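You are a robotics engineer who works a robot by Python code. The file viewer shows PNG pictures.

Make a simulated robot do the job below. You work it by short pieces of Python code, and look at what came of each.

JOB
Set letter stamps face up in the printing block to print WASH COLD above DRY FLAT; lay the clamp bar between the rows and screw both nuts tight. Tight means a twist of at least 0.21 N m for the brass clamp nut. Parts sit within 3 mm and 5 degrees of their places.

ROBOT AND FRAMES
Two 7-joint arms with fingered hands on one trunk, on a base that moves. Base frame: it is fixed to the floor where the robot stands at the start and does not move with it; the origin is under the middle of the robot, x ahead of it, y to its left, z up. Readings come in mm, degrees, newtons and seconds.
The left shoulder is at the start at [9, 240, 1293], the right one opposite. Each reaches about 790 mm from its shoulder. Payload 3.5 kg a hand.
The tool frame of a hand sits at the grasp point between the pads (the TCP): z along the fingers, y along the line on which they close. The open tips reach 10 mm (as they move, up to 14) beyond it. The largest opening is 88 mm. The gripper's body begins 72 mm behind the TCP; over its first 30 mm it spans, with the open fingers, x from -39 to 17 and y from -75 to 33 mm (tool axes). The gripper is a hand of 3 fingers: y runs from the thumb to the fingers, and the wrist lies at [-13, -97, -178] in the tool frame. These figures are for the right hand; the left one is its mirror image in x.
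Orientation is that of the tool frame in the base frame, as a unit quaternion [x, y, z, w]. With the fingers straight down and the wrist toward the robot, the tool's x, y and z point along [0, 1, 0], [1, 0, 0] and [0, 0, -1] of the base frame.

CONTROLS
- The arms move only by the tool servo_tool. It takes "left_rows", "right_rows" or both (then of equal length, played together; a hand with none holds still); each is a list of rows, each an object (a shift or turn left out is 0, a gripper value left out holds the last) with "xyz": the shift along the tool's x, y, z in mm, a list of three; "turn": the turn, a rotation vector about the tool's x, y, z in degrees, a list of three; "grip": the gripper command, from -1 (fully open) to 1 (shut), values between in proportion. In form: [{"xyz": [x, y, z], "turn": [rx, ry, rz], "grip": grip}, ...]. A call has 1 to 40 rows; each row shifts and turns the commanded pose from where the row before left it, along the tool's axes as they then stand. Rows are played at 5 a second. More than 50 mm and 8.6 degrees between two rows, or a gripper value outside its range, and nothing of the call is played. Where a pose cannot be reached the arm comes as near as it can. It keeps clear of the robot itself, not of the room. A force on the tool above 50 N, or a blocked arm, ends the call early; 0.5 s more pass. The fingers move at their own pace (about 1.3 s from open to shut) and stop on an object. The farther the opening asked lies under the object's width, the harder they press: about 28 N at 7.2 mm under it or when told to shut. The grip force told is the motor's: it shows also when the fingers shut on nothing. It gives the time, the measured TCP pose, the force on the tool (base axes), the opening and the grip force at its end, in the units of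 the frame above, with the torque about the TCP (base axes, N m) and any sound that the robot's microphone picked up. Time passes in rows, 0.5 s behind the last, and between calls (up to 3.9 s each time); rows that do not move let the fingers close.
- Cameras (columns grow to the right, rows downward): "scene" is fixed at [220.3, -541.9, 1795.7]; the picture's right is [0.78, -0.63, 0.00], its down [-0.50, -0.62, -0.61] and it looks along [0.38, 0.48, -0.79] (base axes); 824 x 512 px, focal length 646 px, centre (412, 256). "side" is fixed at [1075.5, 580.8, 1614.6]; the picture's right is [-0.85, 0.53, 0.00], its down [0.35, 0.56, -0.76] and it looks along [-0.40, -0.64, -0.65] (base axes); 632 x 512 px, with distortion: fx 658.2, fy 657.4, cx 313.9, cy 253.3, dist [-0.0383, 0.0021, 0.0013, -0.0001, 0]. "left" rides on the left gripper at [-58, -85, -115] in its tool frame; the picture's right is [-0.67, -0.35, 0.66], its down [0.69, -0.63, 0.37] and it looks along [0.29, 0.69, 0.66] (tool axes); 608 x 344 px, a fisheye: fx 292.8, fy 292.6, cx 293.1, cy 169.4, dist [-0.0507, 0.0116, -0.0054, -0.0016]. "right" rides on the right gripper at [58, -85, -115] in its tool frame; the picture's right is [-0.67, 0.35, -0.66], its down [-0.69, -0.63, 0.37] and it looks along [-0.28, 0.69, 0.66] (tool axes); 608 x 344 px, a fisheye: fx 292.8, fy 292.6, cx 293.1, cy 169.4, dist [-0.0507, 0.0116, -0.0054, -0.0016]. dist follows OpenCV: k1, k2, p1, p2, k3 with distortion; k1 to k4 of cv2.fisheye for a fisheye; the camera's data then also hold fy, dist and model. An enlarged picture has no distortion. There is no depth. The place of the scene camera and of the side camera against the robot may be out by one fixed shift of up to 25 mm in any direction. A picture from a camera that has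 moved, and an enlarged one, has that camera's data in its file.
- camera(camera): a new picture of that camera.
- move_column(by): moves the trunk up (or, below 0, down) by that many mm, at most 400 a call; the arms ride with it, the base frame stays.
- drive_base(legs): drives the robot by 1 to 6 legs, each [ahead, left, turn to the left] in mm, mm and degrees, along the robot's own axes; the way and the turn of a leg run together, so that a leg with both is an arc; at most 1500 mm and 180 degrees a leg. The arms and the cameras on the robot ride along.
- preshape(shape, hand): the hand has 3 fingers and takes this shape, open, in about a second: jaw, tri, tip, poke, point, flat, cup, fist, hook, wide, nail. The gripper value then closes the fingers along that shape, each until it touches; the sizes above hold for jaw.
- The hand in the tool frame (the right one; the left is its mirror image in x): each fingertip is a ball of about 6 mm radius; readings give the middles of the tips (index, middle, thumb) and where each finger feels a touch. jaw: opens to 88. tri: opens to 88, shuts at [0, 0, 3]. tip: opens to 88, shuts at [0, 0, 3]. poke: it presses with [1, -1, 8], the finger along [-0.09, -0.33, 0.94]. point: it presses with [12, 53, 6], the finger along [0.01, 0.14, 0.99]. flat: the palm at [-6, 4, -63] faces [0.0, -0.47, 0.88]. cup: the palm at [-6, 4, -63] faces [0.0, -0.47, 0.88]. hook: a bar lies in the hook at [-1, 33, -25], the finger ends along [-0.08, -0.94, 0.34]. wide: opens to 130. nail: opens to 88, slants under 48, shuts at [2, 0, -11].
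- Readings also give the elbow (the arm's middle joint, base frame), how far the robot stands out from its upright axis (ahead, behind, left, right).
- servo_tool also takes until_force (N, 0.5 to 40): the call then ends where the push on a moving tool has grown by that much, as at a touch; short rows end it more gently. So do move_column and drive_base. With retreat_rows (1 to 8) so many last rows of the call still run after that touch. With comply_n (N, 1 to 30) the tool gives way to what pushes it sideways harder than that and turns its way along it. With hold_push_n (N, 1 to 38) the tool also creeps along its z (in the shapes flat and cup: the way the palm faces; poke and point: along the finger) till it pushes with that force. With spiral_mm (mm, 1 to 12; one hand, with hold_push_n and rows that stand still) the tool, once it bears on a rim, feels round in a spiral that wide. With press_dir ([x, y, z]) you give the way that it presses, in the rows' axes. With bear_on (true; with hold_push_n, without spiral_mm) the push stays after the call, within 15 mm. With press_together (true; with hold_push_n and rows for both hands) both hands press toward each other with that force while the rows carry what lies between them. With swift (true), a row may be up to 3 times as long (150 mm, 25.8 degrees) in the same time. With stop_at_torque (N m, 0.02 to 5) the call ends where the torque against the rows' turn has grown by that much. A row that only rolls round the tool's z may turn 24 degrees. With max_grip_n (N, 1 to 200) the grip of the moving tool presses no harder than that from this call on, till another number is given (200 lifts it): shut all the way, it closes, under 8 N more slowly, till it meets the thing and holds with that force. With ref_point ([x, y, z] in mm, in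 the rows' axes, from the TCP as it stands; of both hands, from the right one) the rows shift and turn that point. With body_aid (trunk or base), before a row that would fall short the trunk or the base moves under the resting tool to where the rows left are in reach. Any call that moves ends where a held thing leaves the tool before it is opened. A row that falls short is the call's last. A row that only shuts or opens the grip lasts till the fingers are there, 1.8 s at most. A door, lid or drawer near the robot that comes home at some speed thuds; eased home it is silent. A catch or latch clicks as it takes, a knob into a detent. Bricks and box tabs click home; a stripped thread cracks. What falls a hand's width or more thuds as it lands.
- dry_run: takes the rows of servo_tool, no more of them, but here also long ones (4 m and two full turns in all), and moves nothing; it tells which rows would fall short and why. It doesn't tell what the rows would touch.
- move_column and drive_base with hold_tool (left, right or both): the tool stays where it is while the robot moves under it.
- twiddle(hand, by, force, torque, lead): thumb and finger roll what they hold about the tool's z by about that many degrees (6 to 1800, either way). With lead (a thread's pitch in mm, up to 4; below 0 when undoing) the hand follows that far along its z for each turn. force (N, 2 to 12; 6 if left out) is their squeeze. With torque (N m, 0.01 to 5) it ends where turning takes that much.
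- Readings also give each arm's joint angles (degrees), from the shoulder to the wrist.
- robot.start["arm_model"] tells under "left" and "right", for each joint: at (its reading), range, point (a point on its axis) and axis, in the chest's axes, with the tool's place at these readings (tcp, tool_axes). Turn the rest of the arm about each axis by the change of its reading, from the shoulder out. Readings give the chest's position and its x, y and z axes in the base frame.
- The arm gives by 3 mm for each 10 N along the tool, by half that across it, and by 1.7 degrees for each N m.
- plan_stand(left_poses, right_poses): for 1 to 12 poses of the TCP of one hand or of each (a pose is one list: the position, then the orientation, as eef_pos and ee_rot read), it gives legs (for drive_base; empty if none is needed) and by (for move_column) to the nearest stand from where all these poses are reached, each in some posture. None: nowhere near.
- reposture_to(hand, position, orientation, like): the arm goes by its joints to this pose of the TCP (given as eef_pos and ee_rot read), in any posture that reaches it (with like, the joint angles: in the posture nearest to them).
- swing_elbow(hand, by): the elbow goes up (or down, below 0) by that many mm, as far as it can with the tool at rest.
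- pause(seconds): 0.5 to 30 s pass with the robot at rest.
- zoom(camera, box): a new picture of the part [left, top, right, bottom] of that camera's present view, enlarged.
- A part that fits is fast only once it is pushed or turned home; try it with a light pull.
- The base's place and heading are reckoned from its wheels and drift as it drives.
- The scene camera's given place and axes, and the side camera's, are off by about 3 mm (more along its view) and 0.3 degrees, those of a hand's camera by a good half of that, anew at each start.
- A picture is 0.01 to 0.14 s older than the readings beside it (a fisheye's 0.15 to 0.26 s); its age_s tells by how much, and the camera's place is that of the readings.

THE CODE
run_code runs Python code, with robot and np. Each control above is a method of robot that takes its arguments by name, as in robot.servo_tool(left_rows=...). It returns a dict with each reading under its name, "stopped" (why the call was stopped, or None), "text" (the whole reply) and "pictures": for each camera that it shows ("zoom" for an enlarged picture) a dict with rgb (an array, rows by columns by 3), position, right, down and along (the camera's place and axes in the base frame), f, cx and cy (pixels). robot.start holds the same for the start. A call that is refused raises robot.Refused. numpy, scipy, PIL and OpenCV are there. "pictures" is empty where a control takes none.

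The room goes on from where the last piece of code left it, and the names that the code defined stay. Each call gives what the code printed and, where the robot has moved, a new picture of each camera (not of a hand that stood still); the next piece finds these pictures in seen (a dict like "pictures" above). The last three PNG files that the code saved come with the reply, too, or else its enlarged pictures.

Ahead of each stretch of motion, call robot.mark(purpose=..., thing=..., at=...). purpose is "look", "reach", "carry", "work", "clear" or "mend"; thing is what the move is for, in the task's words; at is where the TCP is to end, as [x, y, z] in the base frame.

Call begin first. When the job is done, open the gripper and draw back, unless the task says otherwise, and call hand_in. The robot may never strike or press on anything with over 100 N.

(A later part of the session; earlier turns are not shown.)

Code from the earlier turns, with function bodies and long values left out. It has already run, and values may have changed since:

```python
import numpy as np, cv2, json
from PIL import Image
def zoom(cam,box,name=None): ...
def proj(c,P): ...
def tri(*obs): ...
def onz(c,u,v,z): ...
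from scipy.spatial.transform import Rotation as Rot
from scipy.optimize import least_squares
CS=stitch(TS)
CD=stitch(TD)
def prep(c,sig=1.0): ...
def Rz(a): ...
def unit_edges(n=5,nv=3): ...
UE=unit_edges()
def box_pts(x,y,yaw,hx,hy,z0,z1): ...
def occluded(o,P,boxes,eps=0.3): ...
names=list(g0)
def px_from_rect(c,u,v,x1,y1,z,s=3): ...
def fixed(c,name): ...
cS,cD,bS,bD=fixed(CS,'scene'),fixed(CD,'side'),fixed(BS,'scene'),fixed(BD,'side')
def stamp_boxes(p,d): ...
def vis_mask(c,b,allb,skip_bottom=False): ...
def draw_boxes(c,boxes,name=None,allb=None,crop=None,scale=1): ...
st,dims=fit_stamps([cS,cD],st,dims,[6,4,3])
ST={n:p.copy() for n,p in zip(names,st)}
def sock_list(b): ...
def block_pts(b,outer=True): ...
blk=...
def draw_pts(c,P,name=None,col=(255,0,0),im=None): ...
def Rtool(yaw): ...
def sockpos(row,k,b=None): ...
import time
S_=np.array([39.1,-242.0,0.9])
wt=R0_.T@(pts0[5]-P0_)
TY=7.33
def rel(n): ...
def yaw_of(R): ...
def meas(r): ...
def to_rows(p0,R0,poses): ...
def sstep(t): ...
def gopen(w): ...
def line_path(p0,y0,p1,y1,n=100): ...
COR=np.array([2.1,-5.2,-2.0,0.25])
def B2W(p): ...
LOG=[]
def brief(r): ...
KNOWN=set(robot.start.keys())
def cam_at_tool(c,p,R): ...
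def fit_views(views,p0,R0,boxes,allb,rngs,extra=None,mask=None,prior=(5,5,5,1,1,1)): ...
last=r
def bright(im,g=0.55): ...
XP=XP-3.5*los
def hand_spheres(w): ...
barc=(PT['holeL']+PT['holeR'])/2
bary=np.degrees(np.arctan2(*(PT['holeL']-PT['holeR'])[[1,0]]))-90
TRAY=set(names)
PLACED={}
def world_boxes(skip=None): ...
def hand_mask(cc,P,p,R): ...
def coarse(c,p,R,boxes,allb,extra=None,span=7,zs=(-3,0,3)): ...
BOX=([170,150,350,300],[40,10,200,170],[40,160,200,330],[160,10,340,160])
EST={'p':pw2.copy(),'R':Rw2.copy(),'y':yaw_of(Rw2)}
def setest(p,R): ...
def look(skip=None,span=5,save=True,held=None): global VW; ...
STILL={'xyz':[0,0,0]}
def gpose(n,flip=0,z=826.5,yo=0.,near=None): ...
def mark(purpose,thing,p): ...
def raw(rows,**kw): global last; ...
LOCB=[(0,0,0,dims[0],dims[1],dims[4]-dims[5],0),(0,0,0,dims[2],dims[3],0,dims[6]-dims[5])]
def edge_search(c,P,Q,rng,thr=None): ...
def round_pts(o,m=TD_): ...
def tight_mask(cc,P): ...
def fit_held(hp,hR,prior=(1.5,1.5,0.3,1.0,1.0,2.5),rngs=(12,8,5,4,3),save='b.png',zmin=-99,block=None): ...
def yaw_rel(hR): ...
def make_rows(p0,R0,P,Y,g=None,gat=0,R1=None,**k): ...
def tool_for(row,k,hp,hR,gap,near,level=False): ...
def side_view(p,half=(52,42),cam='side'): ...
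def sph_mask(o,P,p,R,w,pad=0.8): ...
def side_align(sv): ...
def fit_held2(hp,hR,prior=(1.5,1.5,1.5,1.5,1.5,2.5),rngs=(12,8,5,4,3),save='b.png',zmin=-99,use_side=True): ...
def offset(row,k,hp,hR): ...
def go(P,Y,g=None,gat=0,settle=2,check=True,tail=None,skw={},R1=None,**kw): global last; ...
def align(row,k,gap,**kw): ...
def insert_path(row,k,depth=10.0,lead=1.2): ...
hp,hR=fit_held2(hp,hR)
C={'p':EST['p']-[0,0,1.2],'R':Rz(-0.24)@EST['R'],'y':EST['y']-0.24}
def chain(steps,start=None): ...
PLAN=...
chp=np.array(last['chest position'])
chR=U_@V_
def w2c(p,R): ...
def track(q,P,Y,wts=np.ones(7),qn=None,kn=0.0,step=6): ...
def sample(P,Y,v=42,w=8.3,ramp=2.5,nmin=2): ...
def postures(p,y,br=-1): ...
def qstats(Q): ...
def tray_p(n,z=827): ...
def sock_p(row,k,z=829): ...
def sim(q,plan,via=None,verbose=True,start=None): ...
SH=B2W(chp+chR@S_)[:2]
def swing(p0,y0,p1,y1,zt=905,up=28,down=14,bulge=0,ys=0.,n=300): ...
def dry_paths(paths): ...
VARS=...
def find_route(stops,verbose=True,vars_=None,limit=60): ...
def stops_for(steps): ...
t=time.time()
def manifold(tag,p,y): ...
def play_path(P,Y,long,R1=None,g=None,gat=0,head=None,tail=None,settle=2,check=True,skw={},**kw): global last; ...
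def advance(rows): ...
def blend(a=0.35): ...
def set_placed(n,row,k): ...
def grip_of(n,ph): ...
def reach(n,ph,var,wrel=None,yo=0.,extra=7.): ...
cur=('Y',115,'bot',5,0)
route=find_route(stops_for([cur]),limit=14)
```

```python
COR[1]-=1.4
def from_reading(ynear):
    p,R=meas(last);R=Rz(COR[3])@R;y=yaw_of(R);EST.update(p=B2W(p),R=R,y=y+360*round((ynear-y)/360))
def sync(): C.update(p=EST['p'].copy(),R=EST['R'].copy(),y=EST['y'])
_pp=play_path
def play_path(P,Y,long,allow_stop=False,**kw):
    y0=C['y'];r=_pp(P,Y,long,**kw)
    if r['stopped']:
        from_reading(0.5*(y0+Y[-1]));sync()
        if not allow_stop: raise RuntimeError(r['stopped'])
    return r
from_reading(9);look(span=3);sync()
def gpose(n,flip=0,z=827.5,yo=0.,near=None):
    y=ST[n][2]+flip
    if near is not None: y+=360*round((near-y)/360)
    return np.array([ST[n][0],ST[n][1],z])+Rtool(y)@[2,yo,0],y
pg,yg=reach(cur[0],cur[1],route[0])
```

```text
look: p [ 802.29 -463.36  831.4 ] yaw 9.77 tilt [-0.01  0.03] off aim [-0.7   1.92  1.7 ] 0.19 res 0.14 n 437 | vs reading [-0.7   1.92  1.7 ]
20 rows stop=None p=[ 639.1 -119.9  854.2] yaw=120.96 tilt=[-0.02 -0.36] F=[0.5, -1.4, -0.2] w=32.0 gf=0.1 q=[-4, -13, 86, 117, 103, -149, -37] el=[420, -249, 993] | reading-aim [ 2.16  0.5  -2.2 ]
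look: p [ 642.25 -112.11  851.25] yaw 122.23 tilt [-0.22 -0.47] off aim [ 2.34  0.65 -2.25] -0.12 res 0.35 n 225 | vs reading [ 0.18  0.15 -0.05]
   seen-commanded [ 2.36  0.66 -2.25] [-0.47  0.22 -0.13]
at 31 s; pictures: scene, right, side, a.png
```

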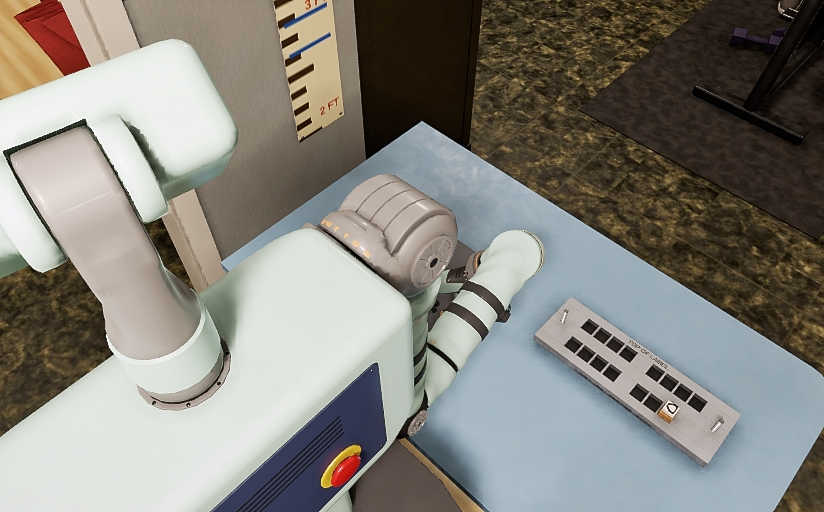

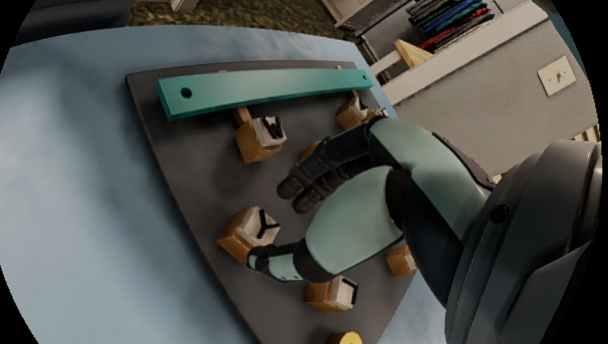

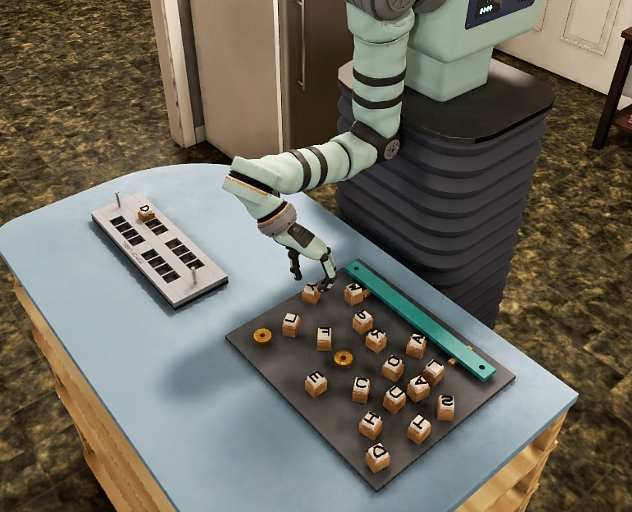

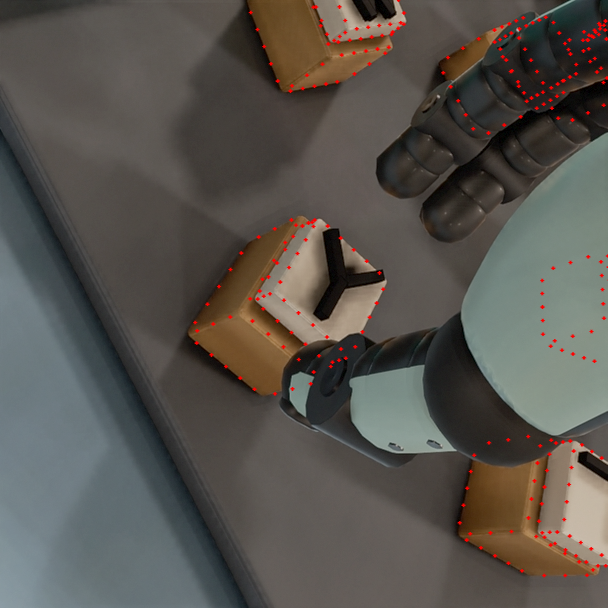

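```python
def pick(n,pg,yg,force=16):
    global hp,hR
    P,Y=line_path(EST['p'],EST['y'],pg,yg);s=np.linspace(0,1,100);P[:,:2]=EST['p'][:2]+np.outer(sstep(s/0.55),pg[:2]-EST['p'][:2]);Y=EST['y']+(yg-EST['y'])*sstep(s/0.55)
    play_path(P,Y,False,skw=dict(v=8,ramp=2),settle=0,tail=[dict(STILL),{'grip':1.0},dict(STILL)],max_grip_n=force)
    print('   touch',last.get('right_touch'))
    TRAY.discard(n);look(span=2);blend(0.25)
    hp0=EST['R'].T@(np.array([*ST[n][:2],dims[5]])-EST['p']);hR0=EST['R'].T@Rz(ST[n][2]);print('   as it stood',hp0);hp0[1]=0
    hp,hR=fit_held2(hp0,hR0,prior=(1,0.7,0.3,1,1,2.5),floor=806)
import inspect
def fit_held2(hp,hR,prior=(1.5,1.5,1.5,1.5,1.5,2.5),rngs=(12,8,5,4,3),save='b.png',floor=None,use_side=True):
    c=prep(zoom('right',[228,172,328,272]),1.2);c['thr']=2.0;pt,Rt=EST['p'],EST['R'];cc=cam_at_tool(c,pt,Rt);x=np.zeros(6);prior=np.array(prior)
    c0=cam_at_tool(c,np.zeros(3),np.eye(3));cams=[cc];others=world_boxes();zmin=blk[3]+0.3 if floor is None else floor-3
    if use_side: sv=side_align(side_view(pt));cams.append(sv)
    def ps(x): return pt+Rt@(hp+x[:3]),Rt@Rot.from_rotvec(np.radians(x[3:])).as_matrix()@hR
    for rng in rngs:
        p,R=ps(x);D=[]
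        for i,cam in enumerate(cams):
            ow=np.array(cam['position']);o=R.T@(ow-p);P,T,Wt=round_pts(o);Pw=p+P@R.T
            m=~occluded(o,P,LOCB+[(0,0,0,8.5,8,7,9.8)],eps=0.6)&~occluded(ow,Pw,others+[(*b[:3],8.5,8,b[6],b[6]+2.5) for b in others[1::2]],eps=-0.8)&(Pw[:,2]>zmin)
            m&=~(tight_mask(c0,(Pw-pt)@Rt) if i==0 else sph_mask(ow,Pw,pt,Rt,last['right_width']-1,0.2))
            if m.sum()<3: continue
            Pm,Tm,Wm=P[m],T[m],Wt[m];tg,n,ok=edge_search(cam,p+Pm@R.T,p+(Pm+.3*Tm)@R.T,rng if i==0 else max(2,int(round(rng/2.6))))
            D.append((cam,Pm[ok],tg[ok],n[ok],Wm[ok]*(1 if i==0 else 2.2)))
        def f(x):
            p,R=ps(x);return np.concatenate([((proj(cam,p+Pm@R.T)-tg)*n).sum(1)*Wm for cam,Pm,tg,n,Wm in D])
        def g(x):
            r=f(x);k=max(1.2,rng/4);return np.r_[np.sign(r)*k*np.sqrt(np.log1p((r/k)**2)),x/prior*2]
        s=least_squares(g,x);x=s.x
    p,R=ps(x);h_p,h_R=Rt.T@(p-pt),Rt.T@R;yw=(yaw_rel(h_R)+45)%90-45
    print('held: p',h_p,'twist %.2f'%yw,'tilt',np.degrees(h_R[:2,2]),'res %.2f'%np.median(np.abs(s.fun)),[len(d[1]) for d in D],'side shift',cams[-1].get('shift'))
    if save:
        ims=[]
        for cam,Pm,*_ in D:
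            cam=dict(cam);u,v=proj(cam,p-[0,0,6]);k=0.8 if cam['rgb'].shape[1]==608 else 2.
            M=np.array([[k,0,200-u*k],[0,k,200-v*k]]);cam['rgb']=cv2.warpAffine(bright(cam['rgb'],.65),M,(400,400),flags=cv2.INTER_CUBIC)
            cam['f']*=k;cam['cx']=cam['cx']*k+200-u*k;cam['cy']=cam['cy']*k+200-v*k
            ims.append(draw_pts(cam,p+Pm@R.T))
        Image.fromarray(np.hstack(ims)).save(save)
    return h_p,h_R
def neighbours(row,k):
    s=sockpos(row,k);return [n for n,(p,_) in PLACED.items() if np.linalg.norm(p[:2]-s[:2])<30]
def carry(n,row,k,ps,vars_=None):
    global hp,hR
    gap=25 if neighbours(row,k) else 9
    pp,yp,_=tool_for(row,k,hp,hR,gap,ps+TY)
    for v in (vars_ or VARS):
        P,Y=swing(C['p'],C['y'],pp,yp,up=33,down=max(6,34-gap),**v)
        rows=make_rows(C['p'],C['R'],P,Y);t=robot.dry_run(right_rows=rows)['text'].split('\n')[0]
        if t.startswith('every'):
            kk,t=dry_paths([(P,Y),line_path(pp,yp,pp-[0,0,gap+10],yp)])
            if kk==2: break
        print(v,t[:150])
    else: raise RuntimeError('no route')
    mark('carry','letter stamp '+n[0],pp-[0,0,gap+10]);print(v)
    play_path(P,Y,True,check=False)
    look(span=6);blend();hp,hR=fit_held2(hp,hR,prior=(1,1,.7,1.5,1.5,2));return offset(row,k,hp,hR)
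pick('Y',pg,yg)
carry('Y','bot',5,0)
```

```text
9 rows stop=None p=[ 637.2 -120.2  829.2] yaw=121.58 tilt=[0.3 0.2] F=[0.2, -0.4, -0.2] w=20.9 gf=15.7 q=[-8, -13, 80, 113, 95, -136, -48] el=[416, -266, 994] | reading-aim [ 0.26  0.17 -1.2 ]
   touch [[5.4, 12.5, 3.0], [-8.7, 13.2, 3.4], [-0.2, -13.7, 2.2]]
look: p [ 639.78 -112.25  826.91] yaw 122.82 tilt [ 0.01 -0.13] off aim [-0.13  0.52 -0.59] 0.46 res 0.23 n 103 | vs reading [-0.39  0.35  0.61]
   seen-commanded [ 1.34  0.83 -2.04] [-0.43  0.13  0.38]
   as it stood [-1.82 -0.52 -1.04]
held: p [-1.8   0.73 -1.47] twist -0.60 tilt [0.23 0.99] res 0.50 [73, 106] side shift None
{'bulge': None} right hand would fall short: row 11, 12, 13, 14 (row 11: the arm would meet the robot's body; short by 23.0 mm and 8.0 degrees; another posture of the
{'bulge': 0}
21 rows stop=None p=[ 787.4 -423.8  848.6] yaw=6.73 tilt=[-0.1   0.24] F=[-0.5, 0.7, 0.4] w=20.9 gf=15.8 q=[-4, -1, 136, 100, 58, -92, -19] el=[478, -263, 992] | reading-aim [-0.94 -0.45 -1.97]
look: p [ 795.2  -413.59  847.01] yaw 7.83 tilt [-0.13  0.39] off aim [-1.24 -0.44 -0.67] -0.10 res 0.15 n 383 | vs reading [-0.31  0.01  1.31]
   seen-commanded [-1.26 -0.44 -0.67] [ 0.39  0.13 -0.11]
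held: p [-1.88  0.35 -1.23] twist -1.73 tilt [-0.08  0.18] res 0.53 [73, 93] side shift [0.15 0.21]
foot vs socket (up,left,z) [-1.39 -0.09  8.08] turn -1.23 lean [ 0.26 -0.47]
at 38 s; pictures: scene, right, side, a.png, b.png
```

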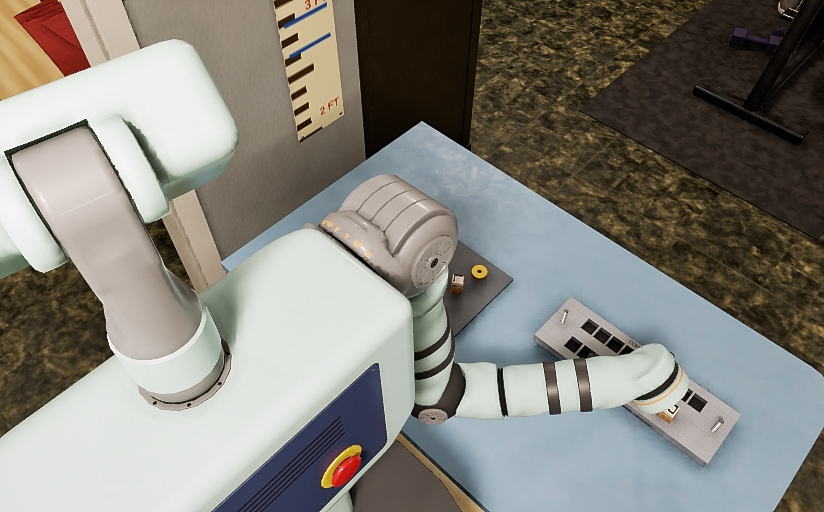

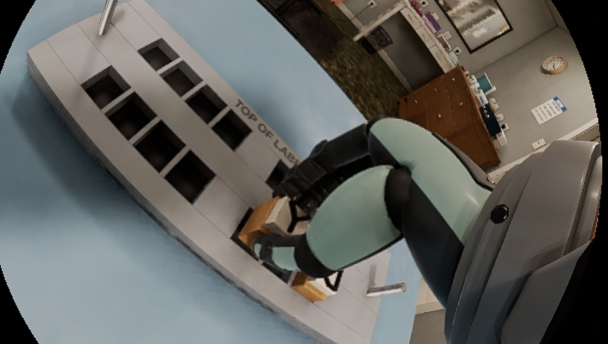

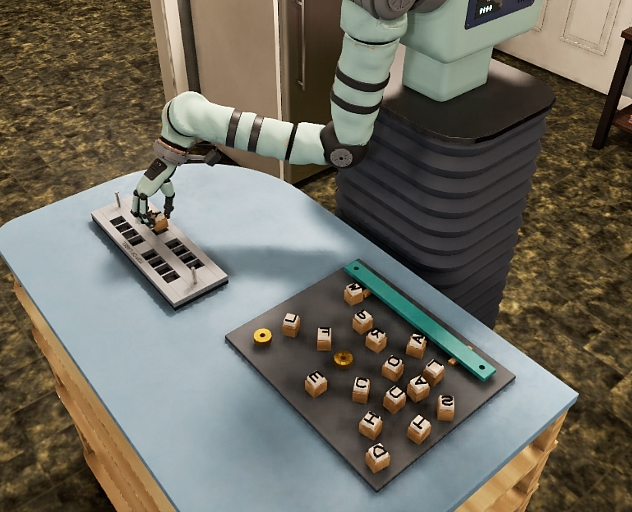

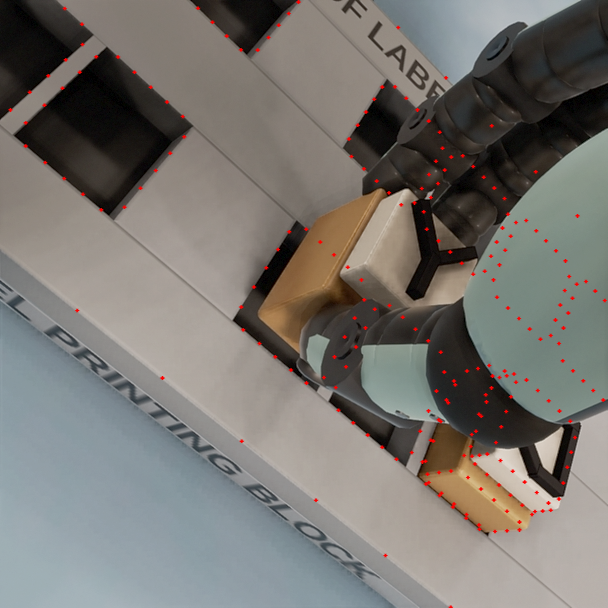

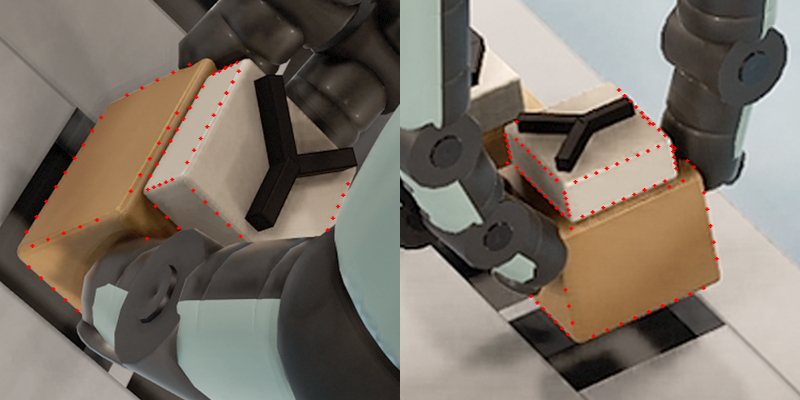

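```python
def align(row,k,gap):
    pp,yp,R1=tool_for(row,k,hp,hR,gap,EST['y'],level=True)
    P,Y=line_path(EST['p'],EST['y'],pp,yp);s=np.linspace(0,1,100);h=sstep(s/0.6)
    P[:,:2]=EST['p'][:2]+np.outer(h,pp[:2]-EST['p'][:2]);Y=EST['y']+(yp-EST['y'])*h
    play_path(P,Y,False,R1=R1,skw=dict(v=8 if EST['p'][2]-pp[2]>12 else 4,w=2,ramp=1.5),check=False)
    return remeasure(row,k)
def remeasure(row,k,span=2):
    global hp,hR
    look(span=span);blend(0.25);hp,hR=fit_held2(hp,hR,prior=(.7,.7,.5,1,1,1.5));return offset(row,k,hp,hR)
def insert(row,k,depth=10.2):
    pp,yp,R1=tool_for(row,k,hp,hR,0,EST['y'],level=True)
    gap=EST['p'][2]-pp[2];a=pp.copy();a[2]=EST['p'][2]-float(np.clip(gap-1.2,0.2,1.0))
    P,Y=line_path(EST['p'],EST['y'],a,yp,30)
    rows=make_rows(EST['p'],EST['R'],P,Y,R1=R1,v=3,w=2,ramp=1,nmin=1);rest=a[2]-pp[2]+depth
    w=np.array([1,1.2,2,3,2.5,1.5,0.8]);dn=R1.T@[0,0,-1.]
    rows+=[{'xyz':(dn*d).round(3).tolist()} for d in w/w.sum()*rest]
    z0=meas(last)[0][2];r=raw(rows+[dict(STILL)],until_force=4)
    if r['stopped']: EST.update(p=np.r_[a[:2],EST['p'][2]+meas(r)[0][2]-z0],R=R1,y=yp);look(span=2);sync()
    else: advance(rows);EST.update(p=pp-[0,0,depth],R=R1,y=yp)
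    return remeasure(row,k)
def seat(n,row,k):
    d=align(row,k,2.2)
    if np.abs(d[:2]).max()>1.1: d=align(row,k,1.6)
    if np.abs(d[:2]).max()>1.3: raise RuntimeError('not aligned')
    d=insert(row,k)
    if d[2]<-8.8: set_placed(n,row,k);print('SEATED',n)
    else: print('NOT SEATED')
    return d
seat('Y','bot',5)
```

```text
5 rows stop=None p=[ 788.8 -424.6  843.3] yaw=7.70 tilt=[ 0.25 -0.06] F=[-0.6, -1.0, -0.1] w=20.9 gf=16.0 q=[-4, -1, 136, 98, 58, -90, -22] el=[478, -260, 992] | reading-aim [ 0.5  -1.2  -0.71]
look: p [ 796.38 -413.17  840.63] yaw 8.88 tilt [0.32 0.05] off aim [-0.04 -0.   -0.48] -0.17 res 0.15 n 369 | vs reading [-0.54  1.2   0.23]
   seen-commanded [-0.87 -0.27 -0.92] [ 0.35 -0.05 -0.24]
held: p [-1.91  0.39 -1.28] twist -1.46 tilt [-0.16  0.23] res 0.36 [72, 96] side shift [0.11 0.23]
foot vs socket (up,left,z) [0.03 0.03 1.76] turn 0.10 lean [-0.09 -0.16]
stop=None p=[ 789.7 -423.6  831.2] yaw=7.54 tilt=[ 0.44 -0.54] F=[-0.9, 0.0, 1.7] w=21.1 gf=15.7 q=[-4, -1, 136, 96, 57, -87, -24] el=[476, -262, 992]
    {'right_touch': [[4.5, 12.6, 3.1], [-8.7, 12.7, 3.4], [0.5, -13.1, 1.5]]}
look: p [ 796.82 -413.14  829.01] yaw 8.85 tilt [ 0.44 -0.38] off aim [0.43 0.   0.35] 0.07 res 0.17 n 345 | vs reading [-0.99  0.22  0.71]
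   seen-commanded [-0.21 -0.14 -0.34] [ 0.   -0.23 -0.11]
held: p [-2.16  0.37 -1.44] twist -1.58 tilt [0.11 0.38] res 0.39 [53, 76] side shift [0.01 0.21]
foot vs socket (up,left,z) [ 0.42 -0.51 -9.68] turn -0.06 lean [-0.01  0.55]
SEATED Y
at 41 s; pictures: scene, right, side, a.png, b.png
```

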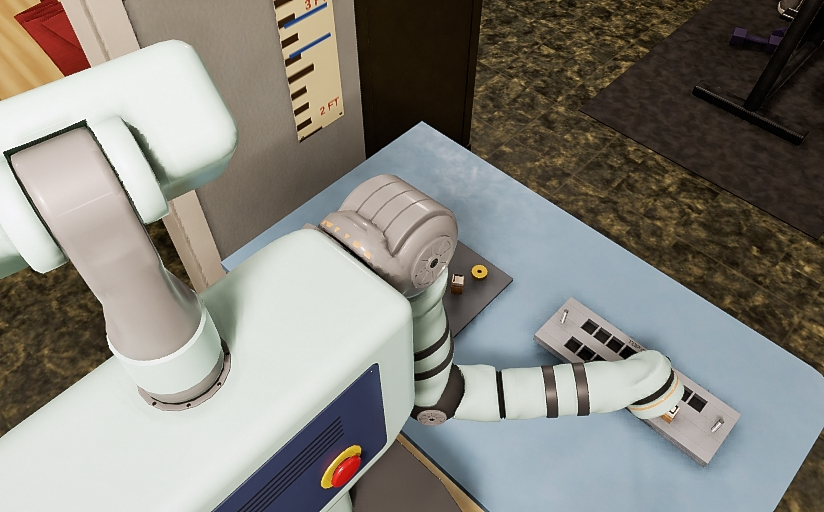

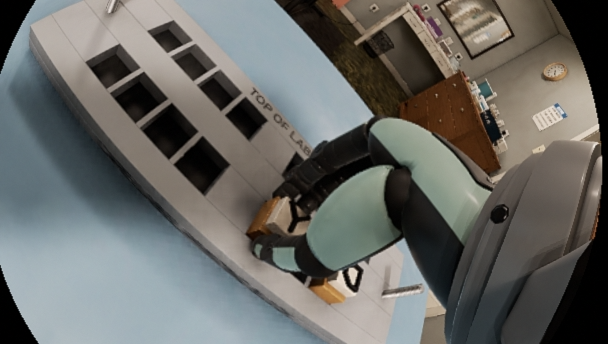

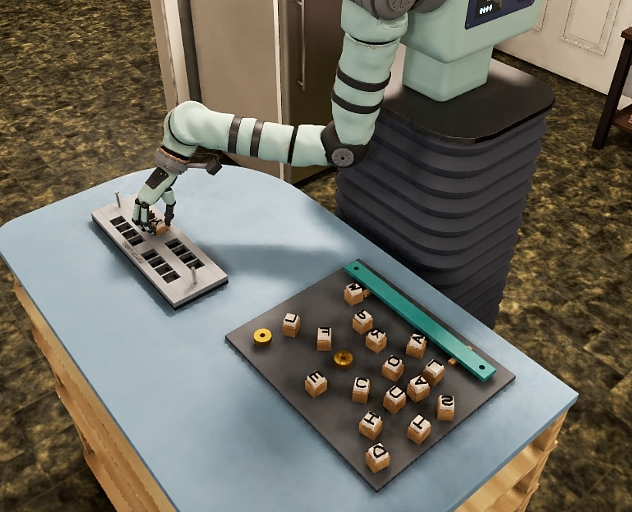

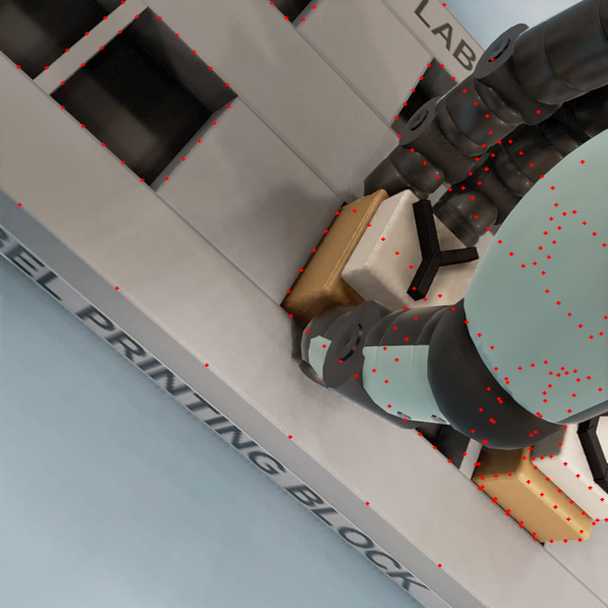

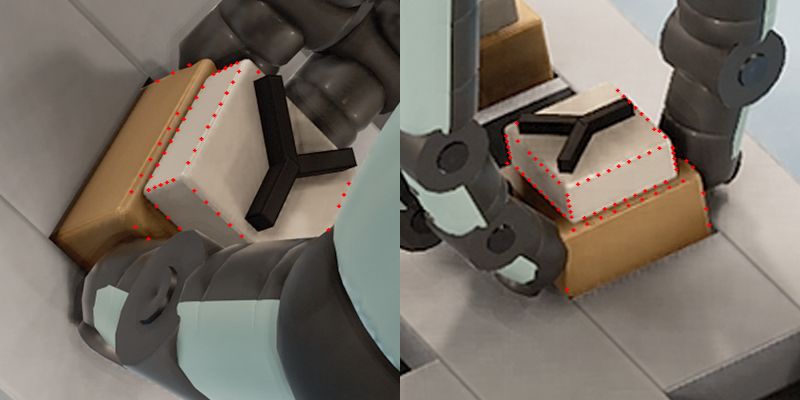

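```python
_look=look
def look(skip=None,span=5,save=False,held=None): return _look(skip,span,save,held)
def reach(n,ph,var,wrel=None,yo=0.,extra=7.,save=False):
    flip,w=grip_of(n,ph);pg,yg=gpose(n,flip,yo=yo,near=ph+TY)
    if wrel:
        mark('clear','letter stamp set in the block',C['p']+[0,0,30]);rows=[{'grip':gopen(wrel),'xyz':[0,0,-0.6]},{'xyz':[0,0,-1.0]}]
        raw(rows);advance(rows)
    P,Y=swing(C['p'],C['y'],pg+[0,0,26],yg,**var)
    mark('reach','letter stamp '+n[0],pg)
    play_path(P,Y,True,g=gopen(w+extra) if (not wrel or abs(w+extra-wrel)>.5) else None,gat=4)
    look(span=6,save=save);blend()
    return pg,yg
cur=('W',172,'top',8,0)
route=find_route(stops_for([cur]),limit=25)
pg,yg=reach(cur[0],cur[1],route[0],wrel=33,save=True)
```

```text
route [{'bulge': None}, {'bulge': None}] 2 
stop=None p=[ 789.3 -423.2  833.2] yaw=7.54 tilt=[ 0.44 -0.54] F=[-0.9, 0.0, -0.5] w=32.8 gf=0.0 q=[-4, -1, 136, 97, 57, -88, -24] el=[477, -264, 994]
27 rows stop=None p=[578.5 -79.8 855.3] yaw=178.70 tilt=[-0.   -0.16] F=[0.3, 0.4, -0.3] w=32.9 gf=0.0 q=[-26, 16, 31, 112, 115, -136, -52] el=[563, -329, 1030] | reading-aim [-0.02  0.   -1.1 ]
look: p [581.81 -72.72 852.37] yaw 179.97 tilt [-0.3  -0.25] off aim [ 0.99  0.48 -1.13] 0.17 res 0.26 n 90 | vs reading [ 1.01  0.48 -0.03]
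   seen-commanded [ 0.98  0.48 -1.13] [-0.25  0.3   0.17]
at 48 s; pictures: scene, right, side, a.png
```

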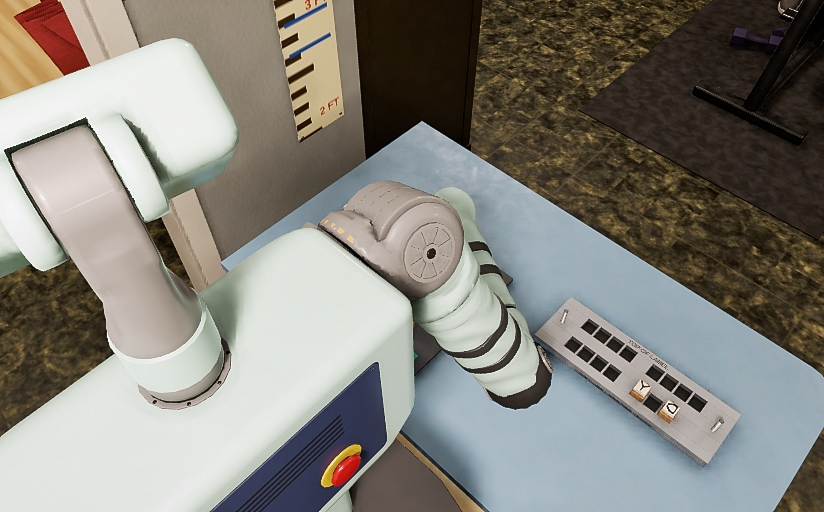

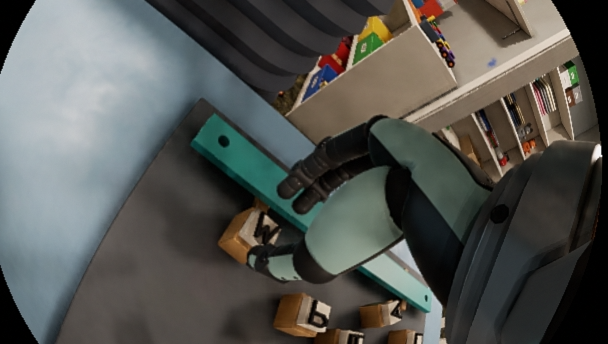

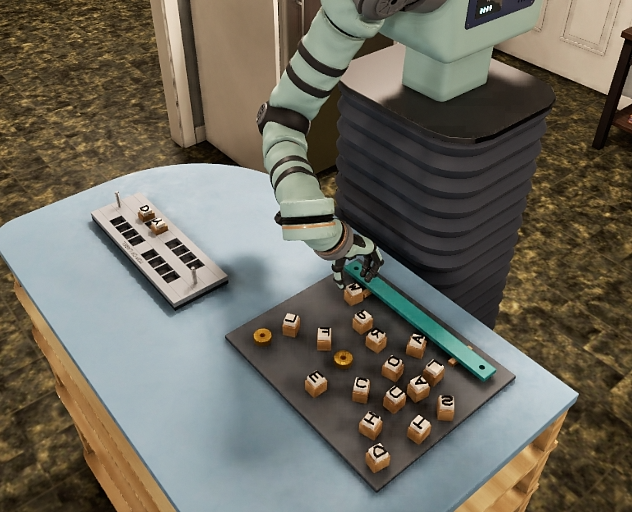

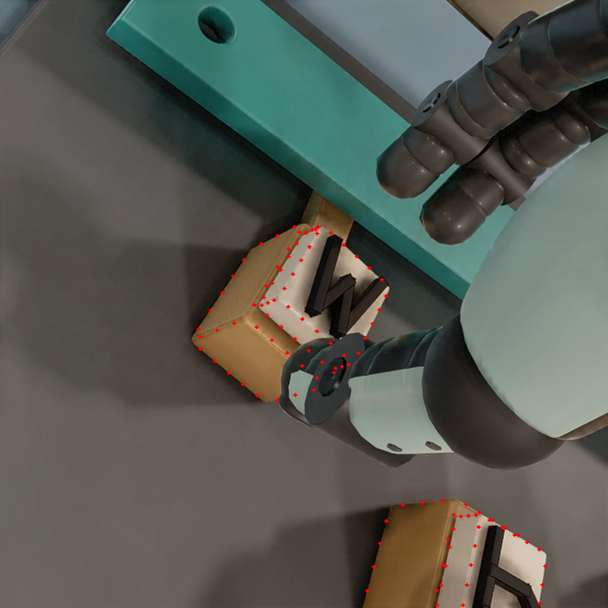

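```python
BARV=[cam_at_tool(prep(zoom('right',b)),EST['p'],EST['R']) for b in([180,100,290,210],[350,230,450,330])]
pick('W',pg,yg)
carry('W','top',8,0)
```

```text
9 rows stop=None p=[577.7 -79.3 830.7] yaw=178.38 tilt=[0.25 0.24] F=[0.9, 0.5, 0.2] w=21.6 gf=15.9 q=[-26, 14, 30, 108, 109, -132, -58] el=[548, -325, 1028] | reading-aim [-0.83  0.49  0.3 ]
   touch [[4.9, 13.6, 2.6], [-9.1, 13.0, 3.7], [0.0, -11.4, 1.7]]
look: p [582.65 -71.87 825.25] yaw 179.84 tilt [-0.13  0.69] off aim [ 1.83  1.33 -2.25] 0.04 res 0.18 n 21 | vs reading [ 2.66  0.85 -2.55]
   seen-commanded [ 2.39  1.57 -2.98] [0.53 0.33 0.16]
   as it stood [-0.69  1.83 -2.69]
held: p [-0.72 -0.87 -3.16] twist -2.23 tilt [0.68 0.05] res 0.73 [74, 58] side shift None
{'bulge': None}
27 rows stop=None p=[ 847.7 -498.6  851.3] yaw=8.28 tilt=[ 0.09 -0.07] F=[0.7, -0.8, 0.4] w=20.7 gf=16.1 q=[-54, 1, 73, 77, 80, -48, -9] el=[482, -470, 1113] | reading-aim [-0.21 -2.55  2.41]
look: p [ 855.31 -486.1   848.21] yaw 9.36 tilt [0.66 0.11] off aim [-1.97 -1.29  2.22] -0.20 res 0.32 n 523 | vs reading [-1.77  1.26 -0.19]
   seen-commanded [-1.99 -1.3   2.23] [ 0.11 -0.66 -0.21]
held: p [-0.77 -0.73 -2.94] twist -2.31 tilt [-0.79  0.95] res 0.73 [76, 68] side shift [ 0.16 -0.17]
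foot vs socket (up,left,z) [-2.13 -0.51 11.  ] turn -0.27 lean [ 0.31 -0.78]
at 56 s; pictures: scene, right, side, b.png
```

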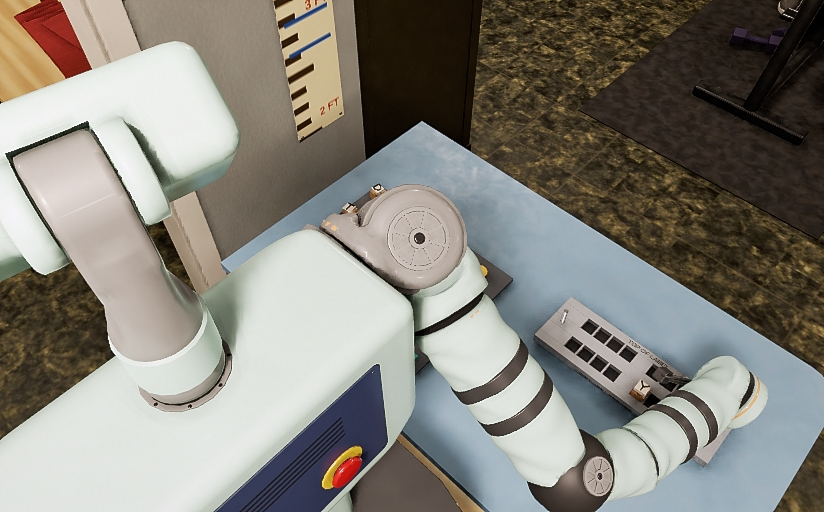

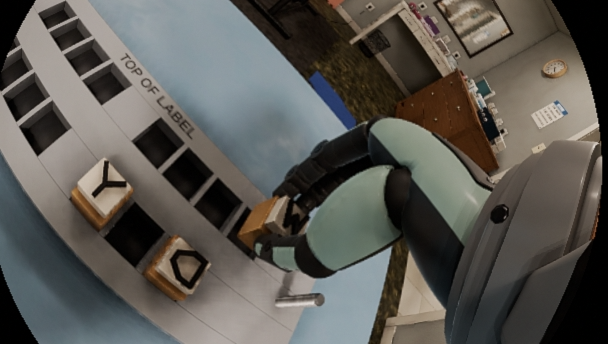

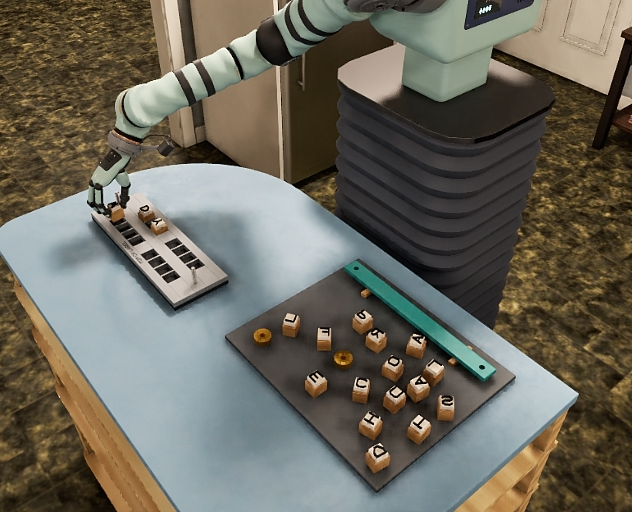

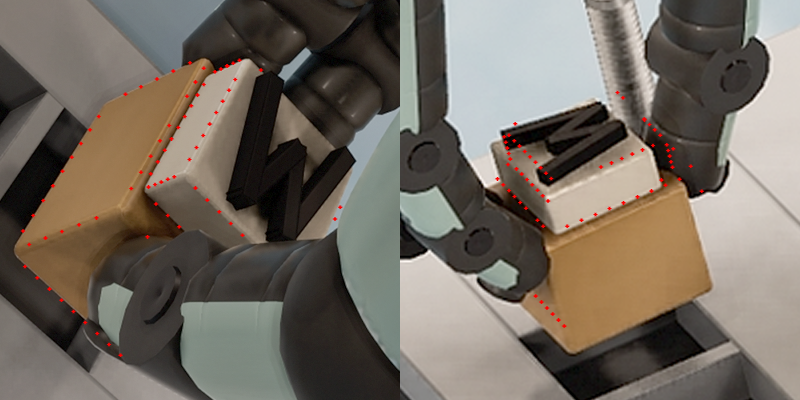

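```python
def fit_box(b0,cams,free,occl,rngs=(8,5,3,3),n=15,zonly=None):
    global UE
    keep=UE;UE=unit_edges(n,2);b=np.array(b0,float)
    try:
        for rng in rngs:
            D=[]
            for c in cams:
                P,T,_,_=box_pts(*b);m=vis_mask(c,tuple(b),occl+[tuple(b)])
                if zonly is not None: m&=(UE[0][:,2]==zonly)
                idx=np.where(m)[0];tg,nn,ok=edge_search(c,P[idx],P[idx]+T[idx]*.3,rng);D.append((c,idx[ok],tg[ok],nn[ok]))
            def f(x):
                bb=b.copy();bb[free]=x;P=box_pts(*bb)[0];return np.concatenate([((proj(c,P[i])-tg)*nn).sum(1) for c,i,tg,nn in D])
            s=least_squares(f,b[free],loss='cauchy',f_scale=.7);b[free]=s.x
    finally: UE=keep
    return b,np.median(np.abs(s.fun))
allb0=[b for n in names for b in stamp_boxes(ST[n],dims)]
BAR,e=fit_box([barc[0],barc[1],bary,14.5,160,814,821.8],[cS,cD],[0,1,2,3,4,5,6],allb0);print('bar',BAR,e)
tc=[tri((cS,*px_from_rect(CS,*a,820,230,840)),(cD,*px_from_rect(CD,*b,820,230,840)))[0] for a,b in[((1068,78),(940,-30))]]
TR0=[onz(cD,*px_from_rect(CD,u,v,820,230,840),806) for u,v in[(45,968),(1063,826)]]+[onz(cS,*px_from_rect(CS,u,v,820,230,840),806) for u,v in[(1068,78),(38,218)]]
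print(TR0);ctr=np.mean(TR0,0)
TRB,e=fit_box([ctr[0],ctr[1],7,np.linalg.norm(TR0[1]-TR0[2])/2,np.linalg.norm(TR0[0]-TR0[1])/2,800,806],[cS,cD],[0,1,2,3,4],allb0+[tuple(BAR)],zonly=1);print('tray',TRB,e)
def long_pts(b,top_only=False,n=16):
    x,y,yaw,hx,hy,z0,z1=b;P=[];T=[]
    for s in(-1,1):
        for t in np.linspace(-.93,.93,n): P.append((s*hx,t*hy,z1));T.append((0,1,0))
        for t in np.linspace(-.8,.8,n if hx>50 else 5): P.append((t*hx,s*hy,z1));T.append((1,0,0))
    R=Rz(yaw);return np.array(P)@R.T+[x,y,0],np.array(T,float)@R.T
BAR_ON_TRAY=True
def features():
    F=[block_pts(blk),long_pts(TRB)]+([long_pts(BAR,n=24)] if BAR_ON_TRAY else [])
    return np.vstack([f[0] for f in F]),np.vstack([f[1] for f in F])
def refit_placed():
    if not PLACED: return
    cams=[prep(fixed(zoom('scene',b),'scene'),.8) for b in([555,305,692,390],[600,350,737,435])]+[prep(fixed(zoom('side',b),'side'),.8) for b in([95,190,200,275],[120,220,225,305])]
    for n,(p,dz) in list(PLACED.items()):
        ab=world_boxes();x=np.r_[p,dz]
        def bx(x): d=dims.copy();d[4]=blk[3];d[5:7]+=x[3];return stamp_boxes(x[:3],d)
        for rng in(3,2):
            D=[]
            for j in(0,1):
                for c in cams:
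                    b=bx(x)[j];P,T,_,_=box_pts(*b);m=vis_mask(c,b,ab)&(P[:,2]>blk[3]+.5);idx=np.where(m)[0]
                    tg,nn,ok=edge_search(c,P[idx],P[idx]+T[idx]*.3,rng);D.append((j,c,idx[ok],tg[ok],nn[ok]))
            x0=x.copy()
            s=least_squares(lambda x:np.concatenate([((proj(c,box_pts(*bx(x)[j])[0][i])-tg)*nn).sum(1) for j,c,i,tg,nn in D]+[(x-x0)*[.5,.5,.3,.5]]),x,loss='cauchy',f_scale=.6);x=s.x
        PLACED[n]=(x[:3],x[3])
def placed_report():
    for n,(p,dz) in PLACED.items():
        d=min((Rz(-blk[2])@(np.r_[p[:2],0]-sockpos(*k)*[1,1,0]) for k in sock_list(blk)),key=np.linalg.norm);print('  ',n,d[:2],'turn %.1f dz %.2f'%(p[2]-blk[2],dz),end=';')
    print()
def look(skip=None,span=5,save=False,prior=(2,2,2,.5,.5,.5)):
    global VW
    raw_=prep(robot.camera(camera='right')['pictures']['right'],0.6);VW=[prep(zoom('right',b)) for b in BOX+([340,20,460,130],[230,250,420,344])]
    boxes=world_boxes(skip);ab=boxes+[(*b[:3],8.5,8,b[6],b[6]+2.5) for b in boxes[1::2]]+([tuple(BAR)] if BAR_ON_TRAY else []);ex=features()
    if last['right_gripper_force']>3: ab=ab+[(*(EST['p']-2*EST['R'][:,0])[:2],EST['y'],15,15,EST['p'][2]-23,EST['p'][2]+11)]
    p=coarse(raw_,EST['p'],EST['R'],boxes,ab,ex,span=span,zs=np.arange(-4,4.1,2) if span>2 else(-1.5,0,1.5)) if span else EST['p']
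    p,R,e,n=fit_views(VW,p,EST['R'],boxes,ab,[5,3,2,2],extra=ex,mask=hand_mask,prior=prior)
    print('look: p',p,'yaw %.2f'%yaw_of(R),'tilt',np.degrees(R[:2,2]),'off aim',p-EST['p'],'%.2f'%((yaw_of(R)-EST['y']+180)%360-180),'res %.2f n %d'%(e,n),'| vs reading',p-B2W(meas(last)[0]))
    setest(p,R)
    if save:
        cc=cam_at_tool(VW[0],p,R);cc['rgb']=bright(cc['rgb'],0.7);im=draw_boxes(cc,boxes,allb=ab);P=ex[0];draw_pts(cc,P[~occluded(cc['position'],P,ab)&((P-cc['position'])@cc['along']>20)],'a.png',im=im)
    return p,R
def hand_mask(cc,P,p,R):
    S=np.vstack([hand_spheres(last['right_width']+1),[[0,-33,-50,13],[-3,-30,-65,18],[-5,-10,-85,25],[-5,15,-80,22],[-5,-25,-100,32],[-8,-45,-115,42]]])
    Cc=p+S[:,:3]@R.T;o=np.array(cc['position']);d=P-o;L=np.linalg.norm(d,axis=1);d=d/L[:,None]
    t=d@(Cc-o).T;dist2=((Cc-o)**2).sum(1)[None]-t*t
    return ((dist2<(S[:,3]+1.0)**2)&(t<L[:,None])&(t>0)).any(1)
look(span=2,save=True)
def to_depth(hp,z):
    d=hp-XP;return hp+d*(z-hp[2])/d[2]
hp,hR=fit_held2(to_depth(hp,-0.6),hR,prior=(1,1,1,1.5,1.5,2));offset('top',8,hp,hR)
```

```text
bar [522.99  23.89   6.97  14.32 160.43 813.94 821.76] 0.2415403127224497
[array([462.98, 198.52, 806.  ]), array([ 511.96, -155.14,  806.  ]), array([ 805.12, -117.07,  806.  ]), array([756.76, 237.1 , 806.  ])]
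tray [633.43  40.58   7.94 148.92 179.48 800.   806.  ] 0.23975064384370653
look: p [ 855.33 -486.1   848.17] yaw 9.37 tilt [0.66 0.12] off aim [ 0.02 -0.   -0.04] 0.01 res 0.31 n 550 | vs reading [-1.75  1.26 -0.23]
held: p [-1.9   1.16 -0.33] twist -1.88 tilt [-1.64  1.92] res 0.52 [74, 99] side shift [ 0.17 -0.16]
foot vs socket (up,left,z) [-0.53 -1.25  8.38] turn 0.16 lean [ 1.31 -1.61]
at 56 s; pictures: a.png, b.png
```

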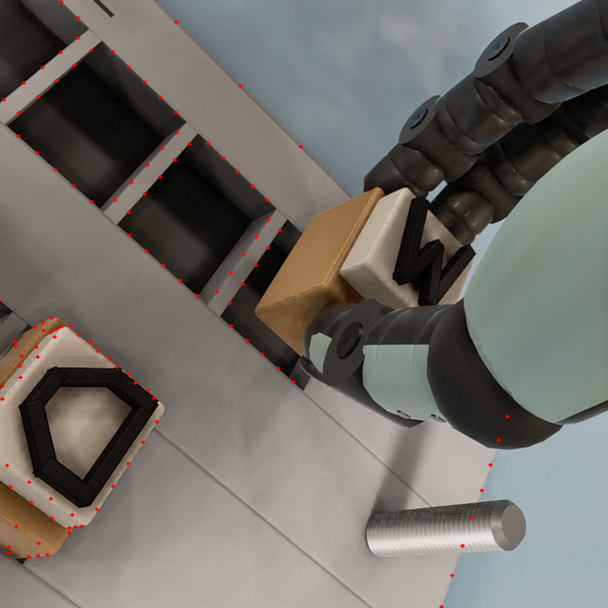

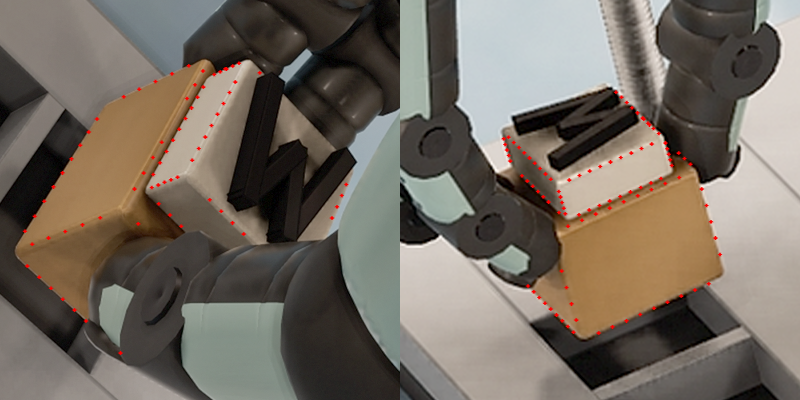

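```python
REFIT=set()
_rp=refit_placed
def refit_placed(): _rp();REFIT.update(PLACED);placed_report()
def look(skip=None,span=5,save=False,prior=(2,2,2,.5,.5,.5)):
    global VW
    raw_=prep(robot.camera(camera='right')['pictures']['right'],0.6);VW=[prep(zoom('right',b)) for b in BOX+([340,20,460,130],[230,250,420,344])]
    every=world_boxes(skip);nt=2*len(TRAY-{skip});boxes=every[:nt]+[b for i,n in enumerate(PLACED) if n in REFIT for b in every[nt+2*i:nt+2*i+2]]
    ab=every+[(*b[:3],8.5,8,b[6],b[6]+2.5) for b in every[1::2]]+([tuple(BAR)] if BAR_ON_TRAY else []);ex=features()
    if last['right_gripper_force']>3: ab=ab+[(*(EST['p']-2*EST['R'][:,0])[:2],EST['y'],15,15,EST['p'][2]-23,EST['p'][2]+11)]
    p=coarse(raw_,EST['p'],EST['R'],boxes,ab,ex,span=span,zs=np.arange(-4,4.1,2) if span>2 else(-1.5,0,1.5)) if span else EST['p']
    p,R,e,n=fit_views(VW,p,EST['R'],boxes,ab,[5,3,2,2],extra=ex,mask=hand_mask,prior=prior)
    print('look: p',p,'yaw %.2f'%yaw_of(R),'tilt',np.degrees(R[:2,2]),'off aim',p-EST['p'],'%.2f'%((yaw_of(R)-EST['y']+180)%360-180),'res %.2f n %d'%(e,n),'| vs reading',p-B2W(meas(last)[0]))
    setest(p,R)
    if save:
        cc=cam_at_tool(VW[0],p,R);cc['rgb']=bright(cc['rgb'],0.7);im=draw_boxes(cc,boxes,allb=ab);P=ex[0];draw_pts(cc,P[~occluded(cc['position'],P,ab)&((P-cc['position'])@cc['along']>20)],'a.png',im=im)
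    return p,R
look(span=0);hp,hR=fit_held2(hp,hR,prior=(1,1,1,1.5,1.5,2));offset('top',8,hp,hR)
seat('W','top',8)
```

```text
look: p [ 855.51 -486.18  848.01] yaw 9.42 tilt [0.51 0.19] off aim [ 0.18 -0.08 -0.16] 0.05 res 0.13 n 360 | vs reading [-1.57  1.18 -0.39]
held: p [-1.81  1.01 -0.52] twist -1.84 tilt [-1.58  1.78] res 0.52 [76, 97] side shift [ 0.17 -0.16]
foot vs socket (up,left,z) [-0.52 -1.26  8.4 ] turn 0.25 lean [ 1.31 -1.64]
6 rows stop=None p=[ 845.6 -496.9  844.4] yaw=8.29 tilt=[ 1.63 -1.26] F=[0.1, -0.2, -0.3] w=20.7 gf=16.0 q=[-53, 0, 73, 78, 77, -45, -10] el=[477, -465, 1109] | reading-aim [-0.36 -1.39 -0.25]
look: p [ 855.07 -485.2   841.72] yaw 9.40 tilt [ 1.67 -1.12] off aim [-0.23 -0.88 -0.03] 0.19 res 0.15 n 326 | vs reading [0.13 0.5  0.22]
   seen-commanded [-1.29 -1.79  1.22] [0.29 0.07 0.12]
held: p [-1.75  0.89 -0.58] twist -1.69 tilt [-1.57  1.52] res 0.38 [73, 99] side shift [0.38 0.14]
foot vs socket (up,left,z) [-0.48 -0.71  2.22] turn 0.35 lean [ 0.06 -0.19]
stop=None p=[ 845.2 -496.6  831.9] yaw=7.82 tilt=[ 1.67 -1.92] F=[0.8, 0.0, 1.4] w=21.4 gf=16.1 q=[-51, 0, 73, 76, 75, -43, -11] el=[477, -461, 1102]
    {'right_touch': [[4.6, 13.6, 3.5], [-8.6, 13.1, 2.7], [0.6, -12.6, 1.7]]}
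look: p [ 855.12 -484.32  829.59] yaw 8.96 tilt [ 1.73 -1.76] off aim [-0.31  0.04  0.3 ] -0.10 res 0.14 n 320 | vs reading [0.58 1.09 0.59]
   seen-commanded [-1.29 -1.26  1.22] [-0.22  0.07 -0.02]
held: p [-1.45  1.01 -0.79] twist -2.59 tilt [-1.74  0.92] res 0.50 [50, 74] side shift [0.36 0.24]
foot vs socket (up,left,z) [-0.    0.3  -9.69] turn -0.99 lean [-0.52  0.25]
SEATED W
at 60 s; pictures: scene, right, side, b.png
```

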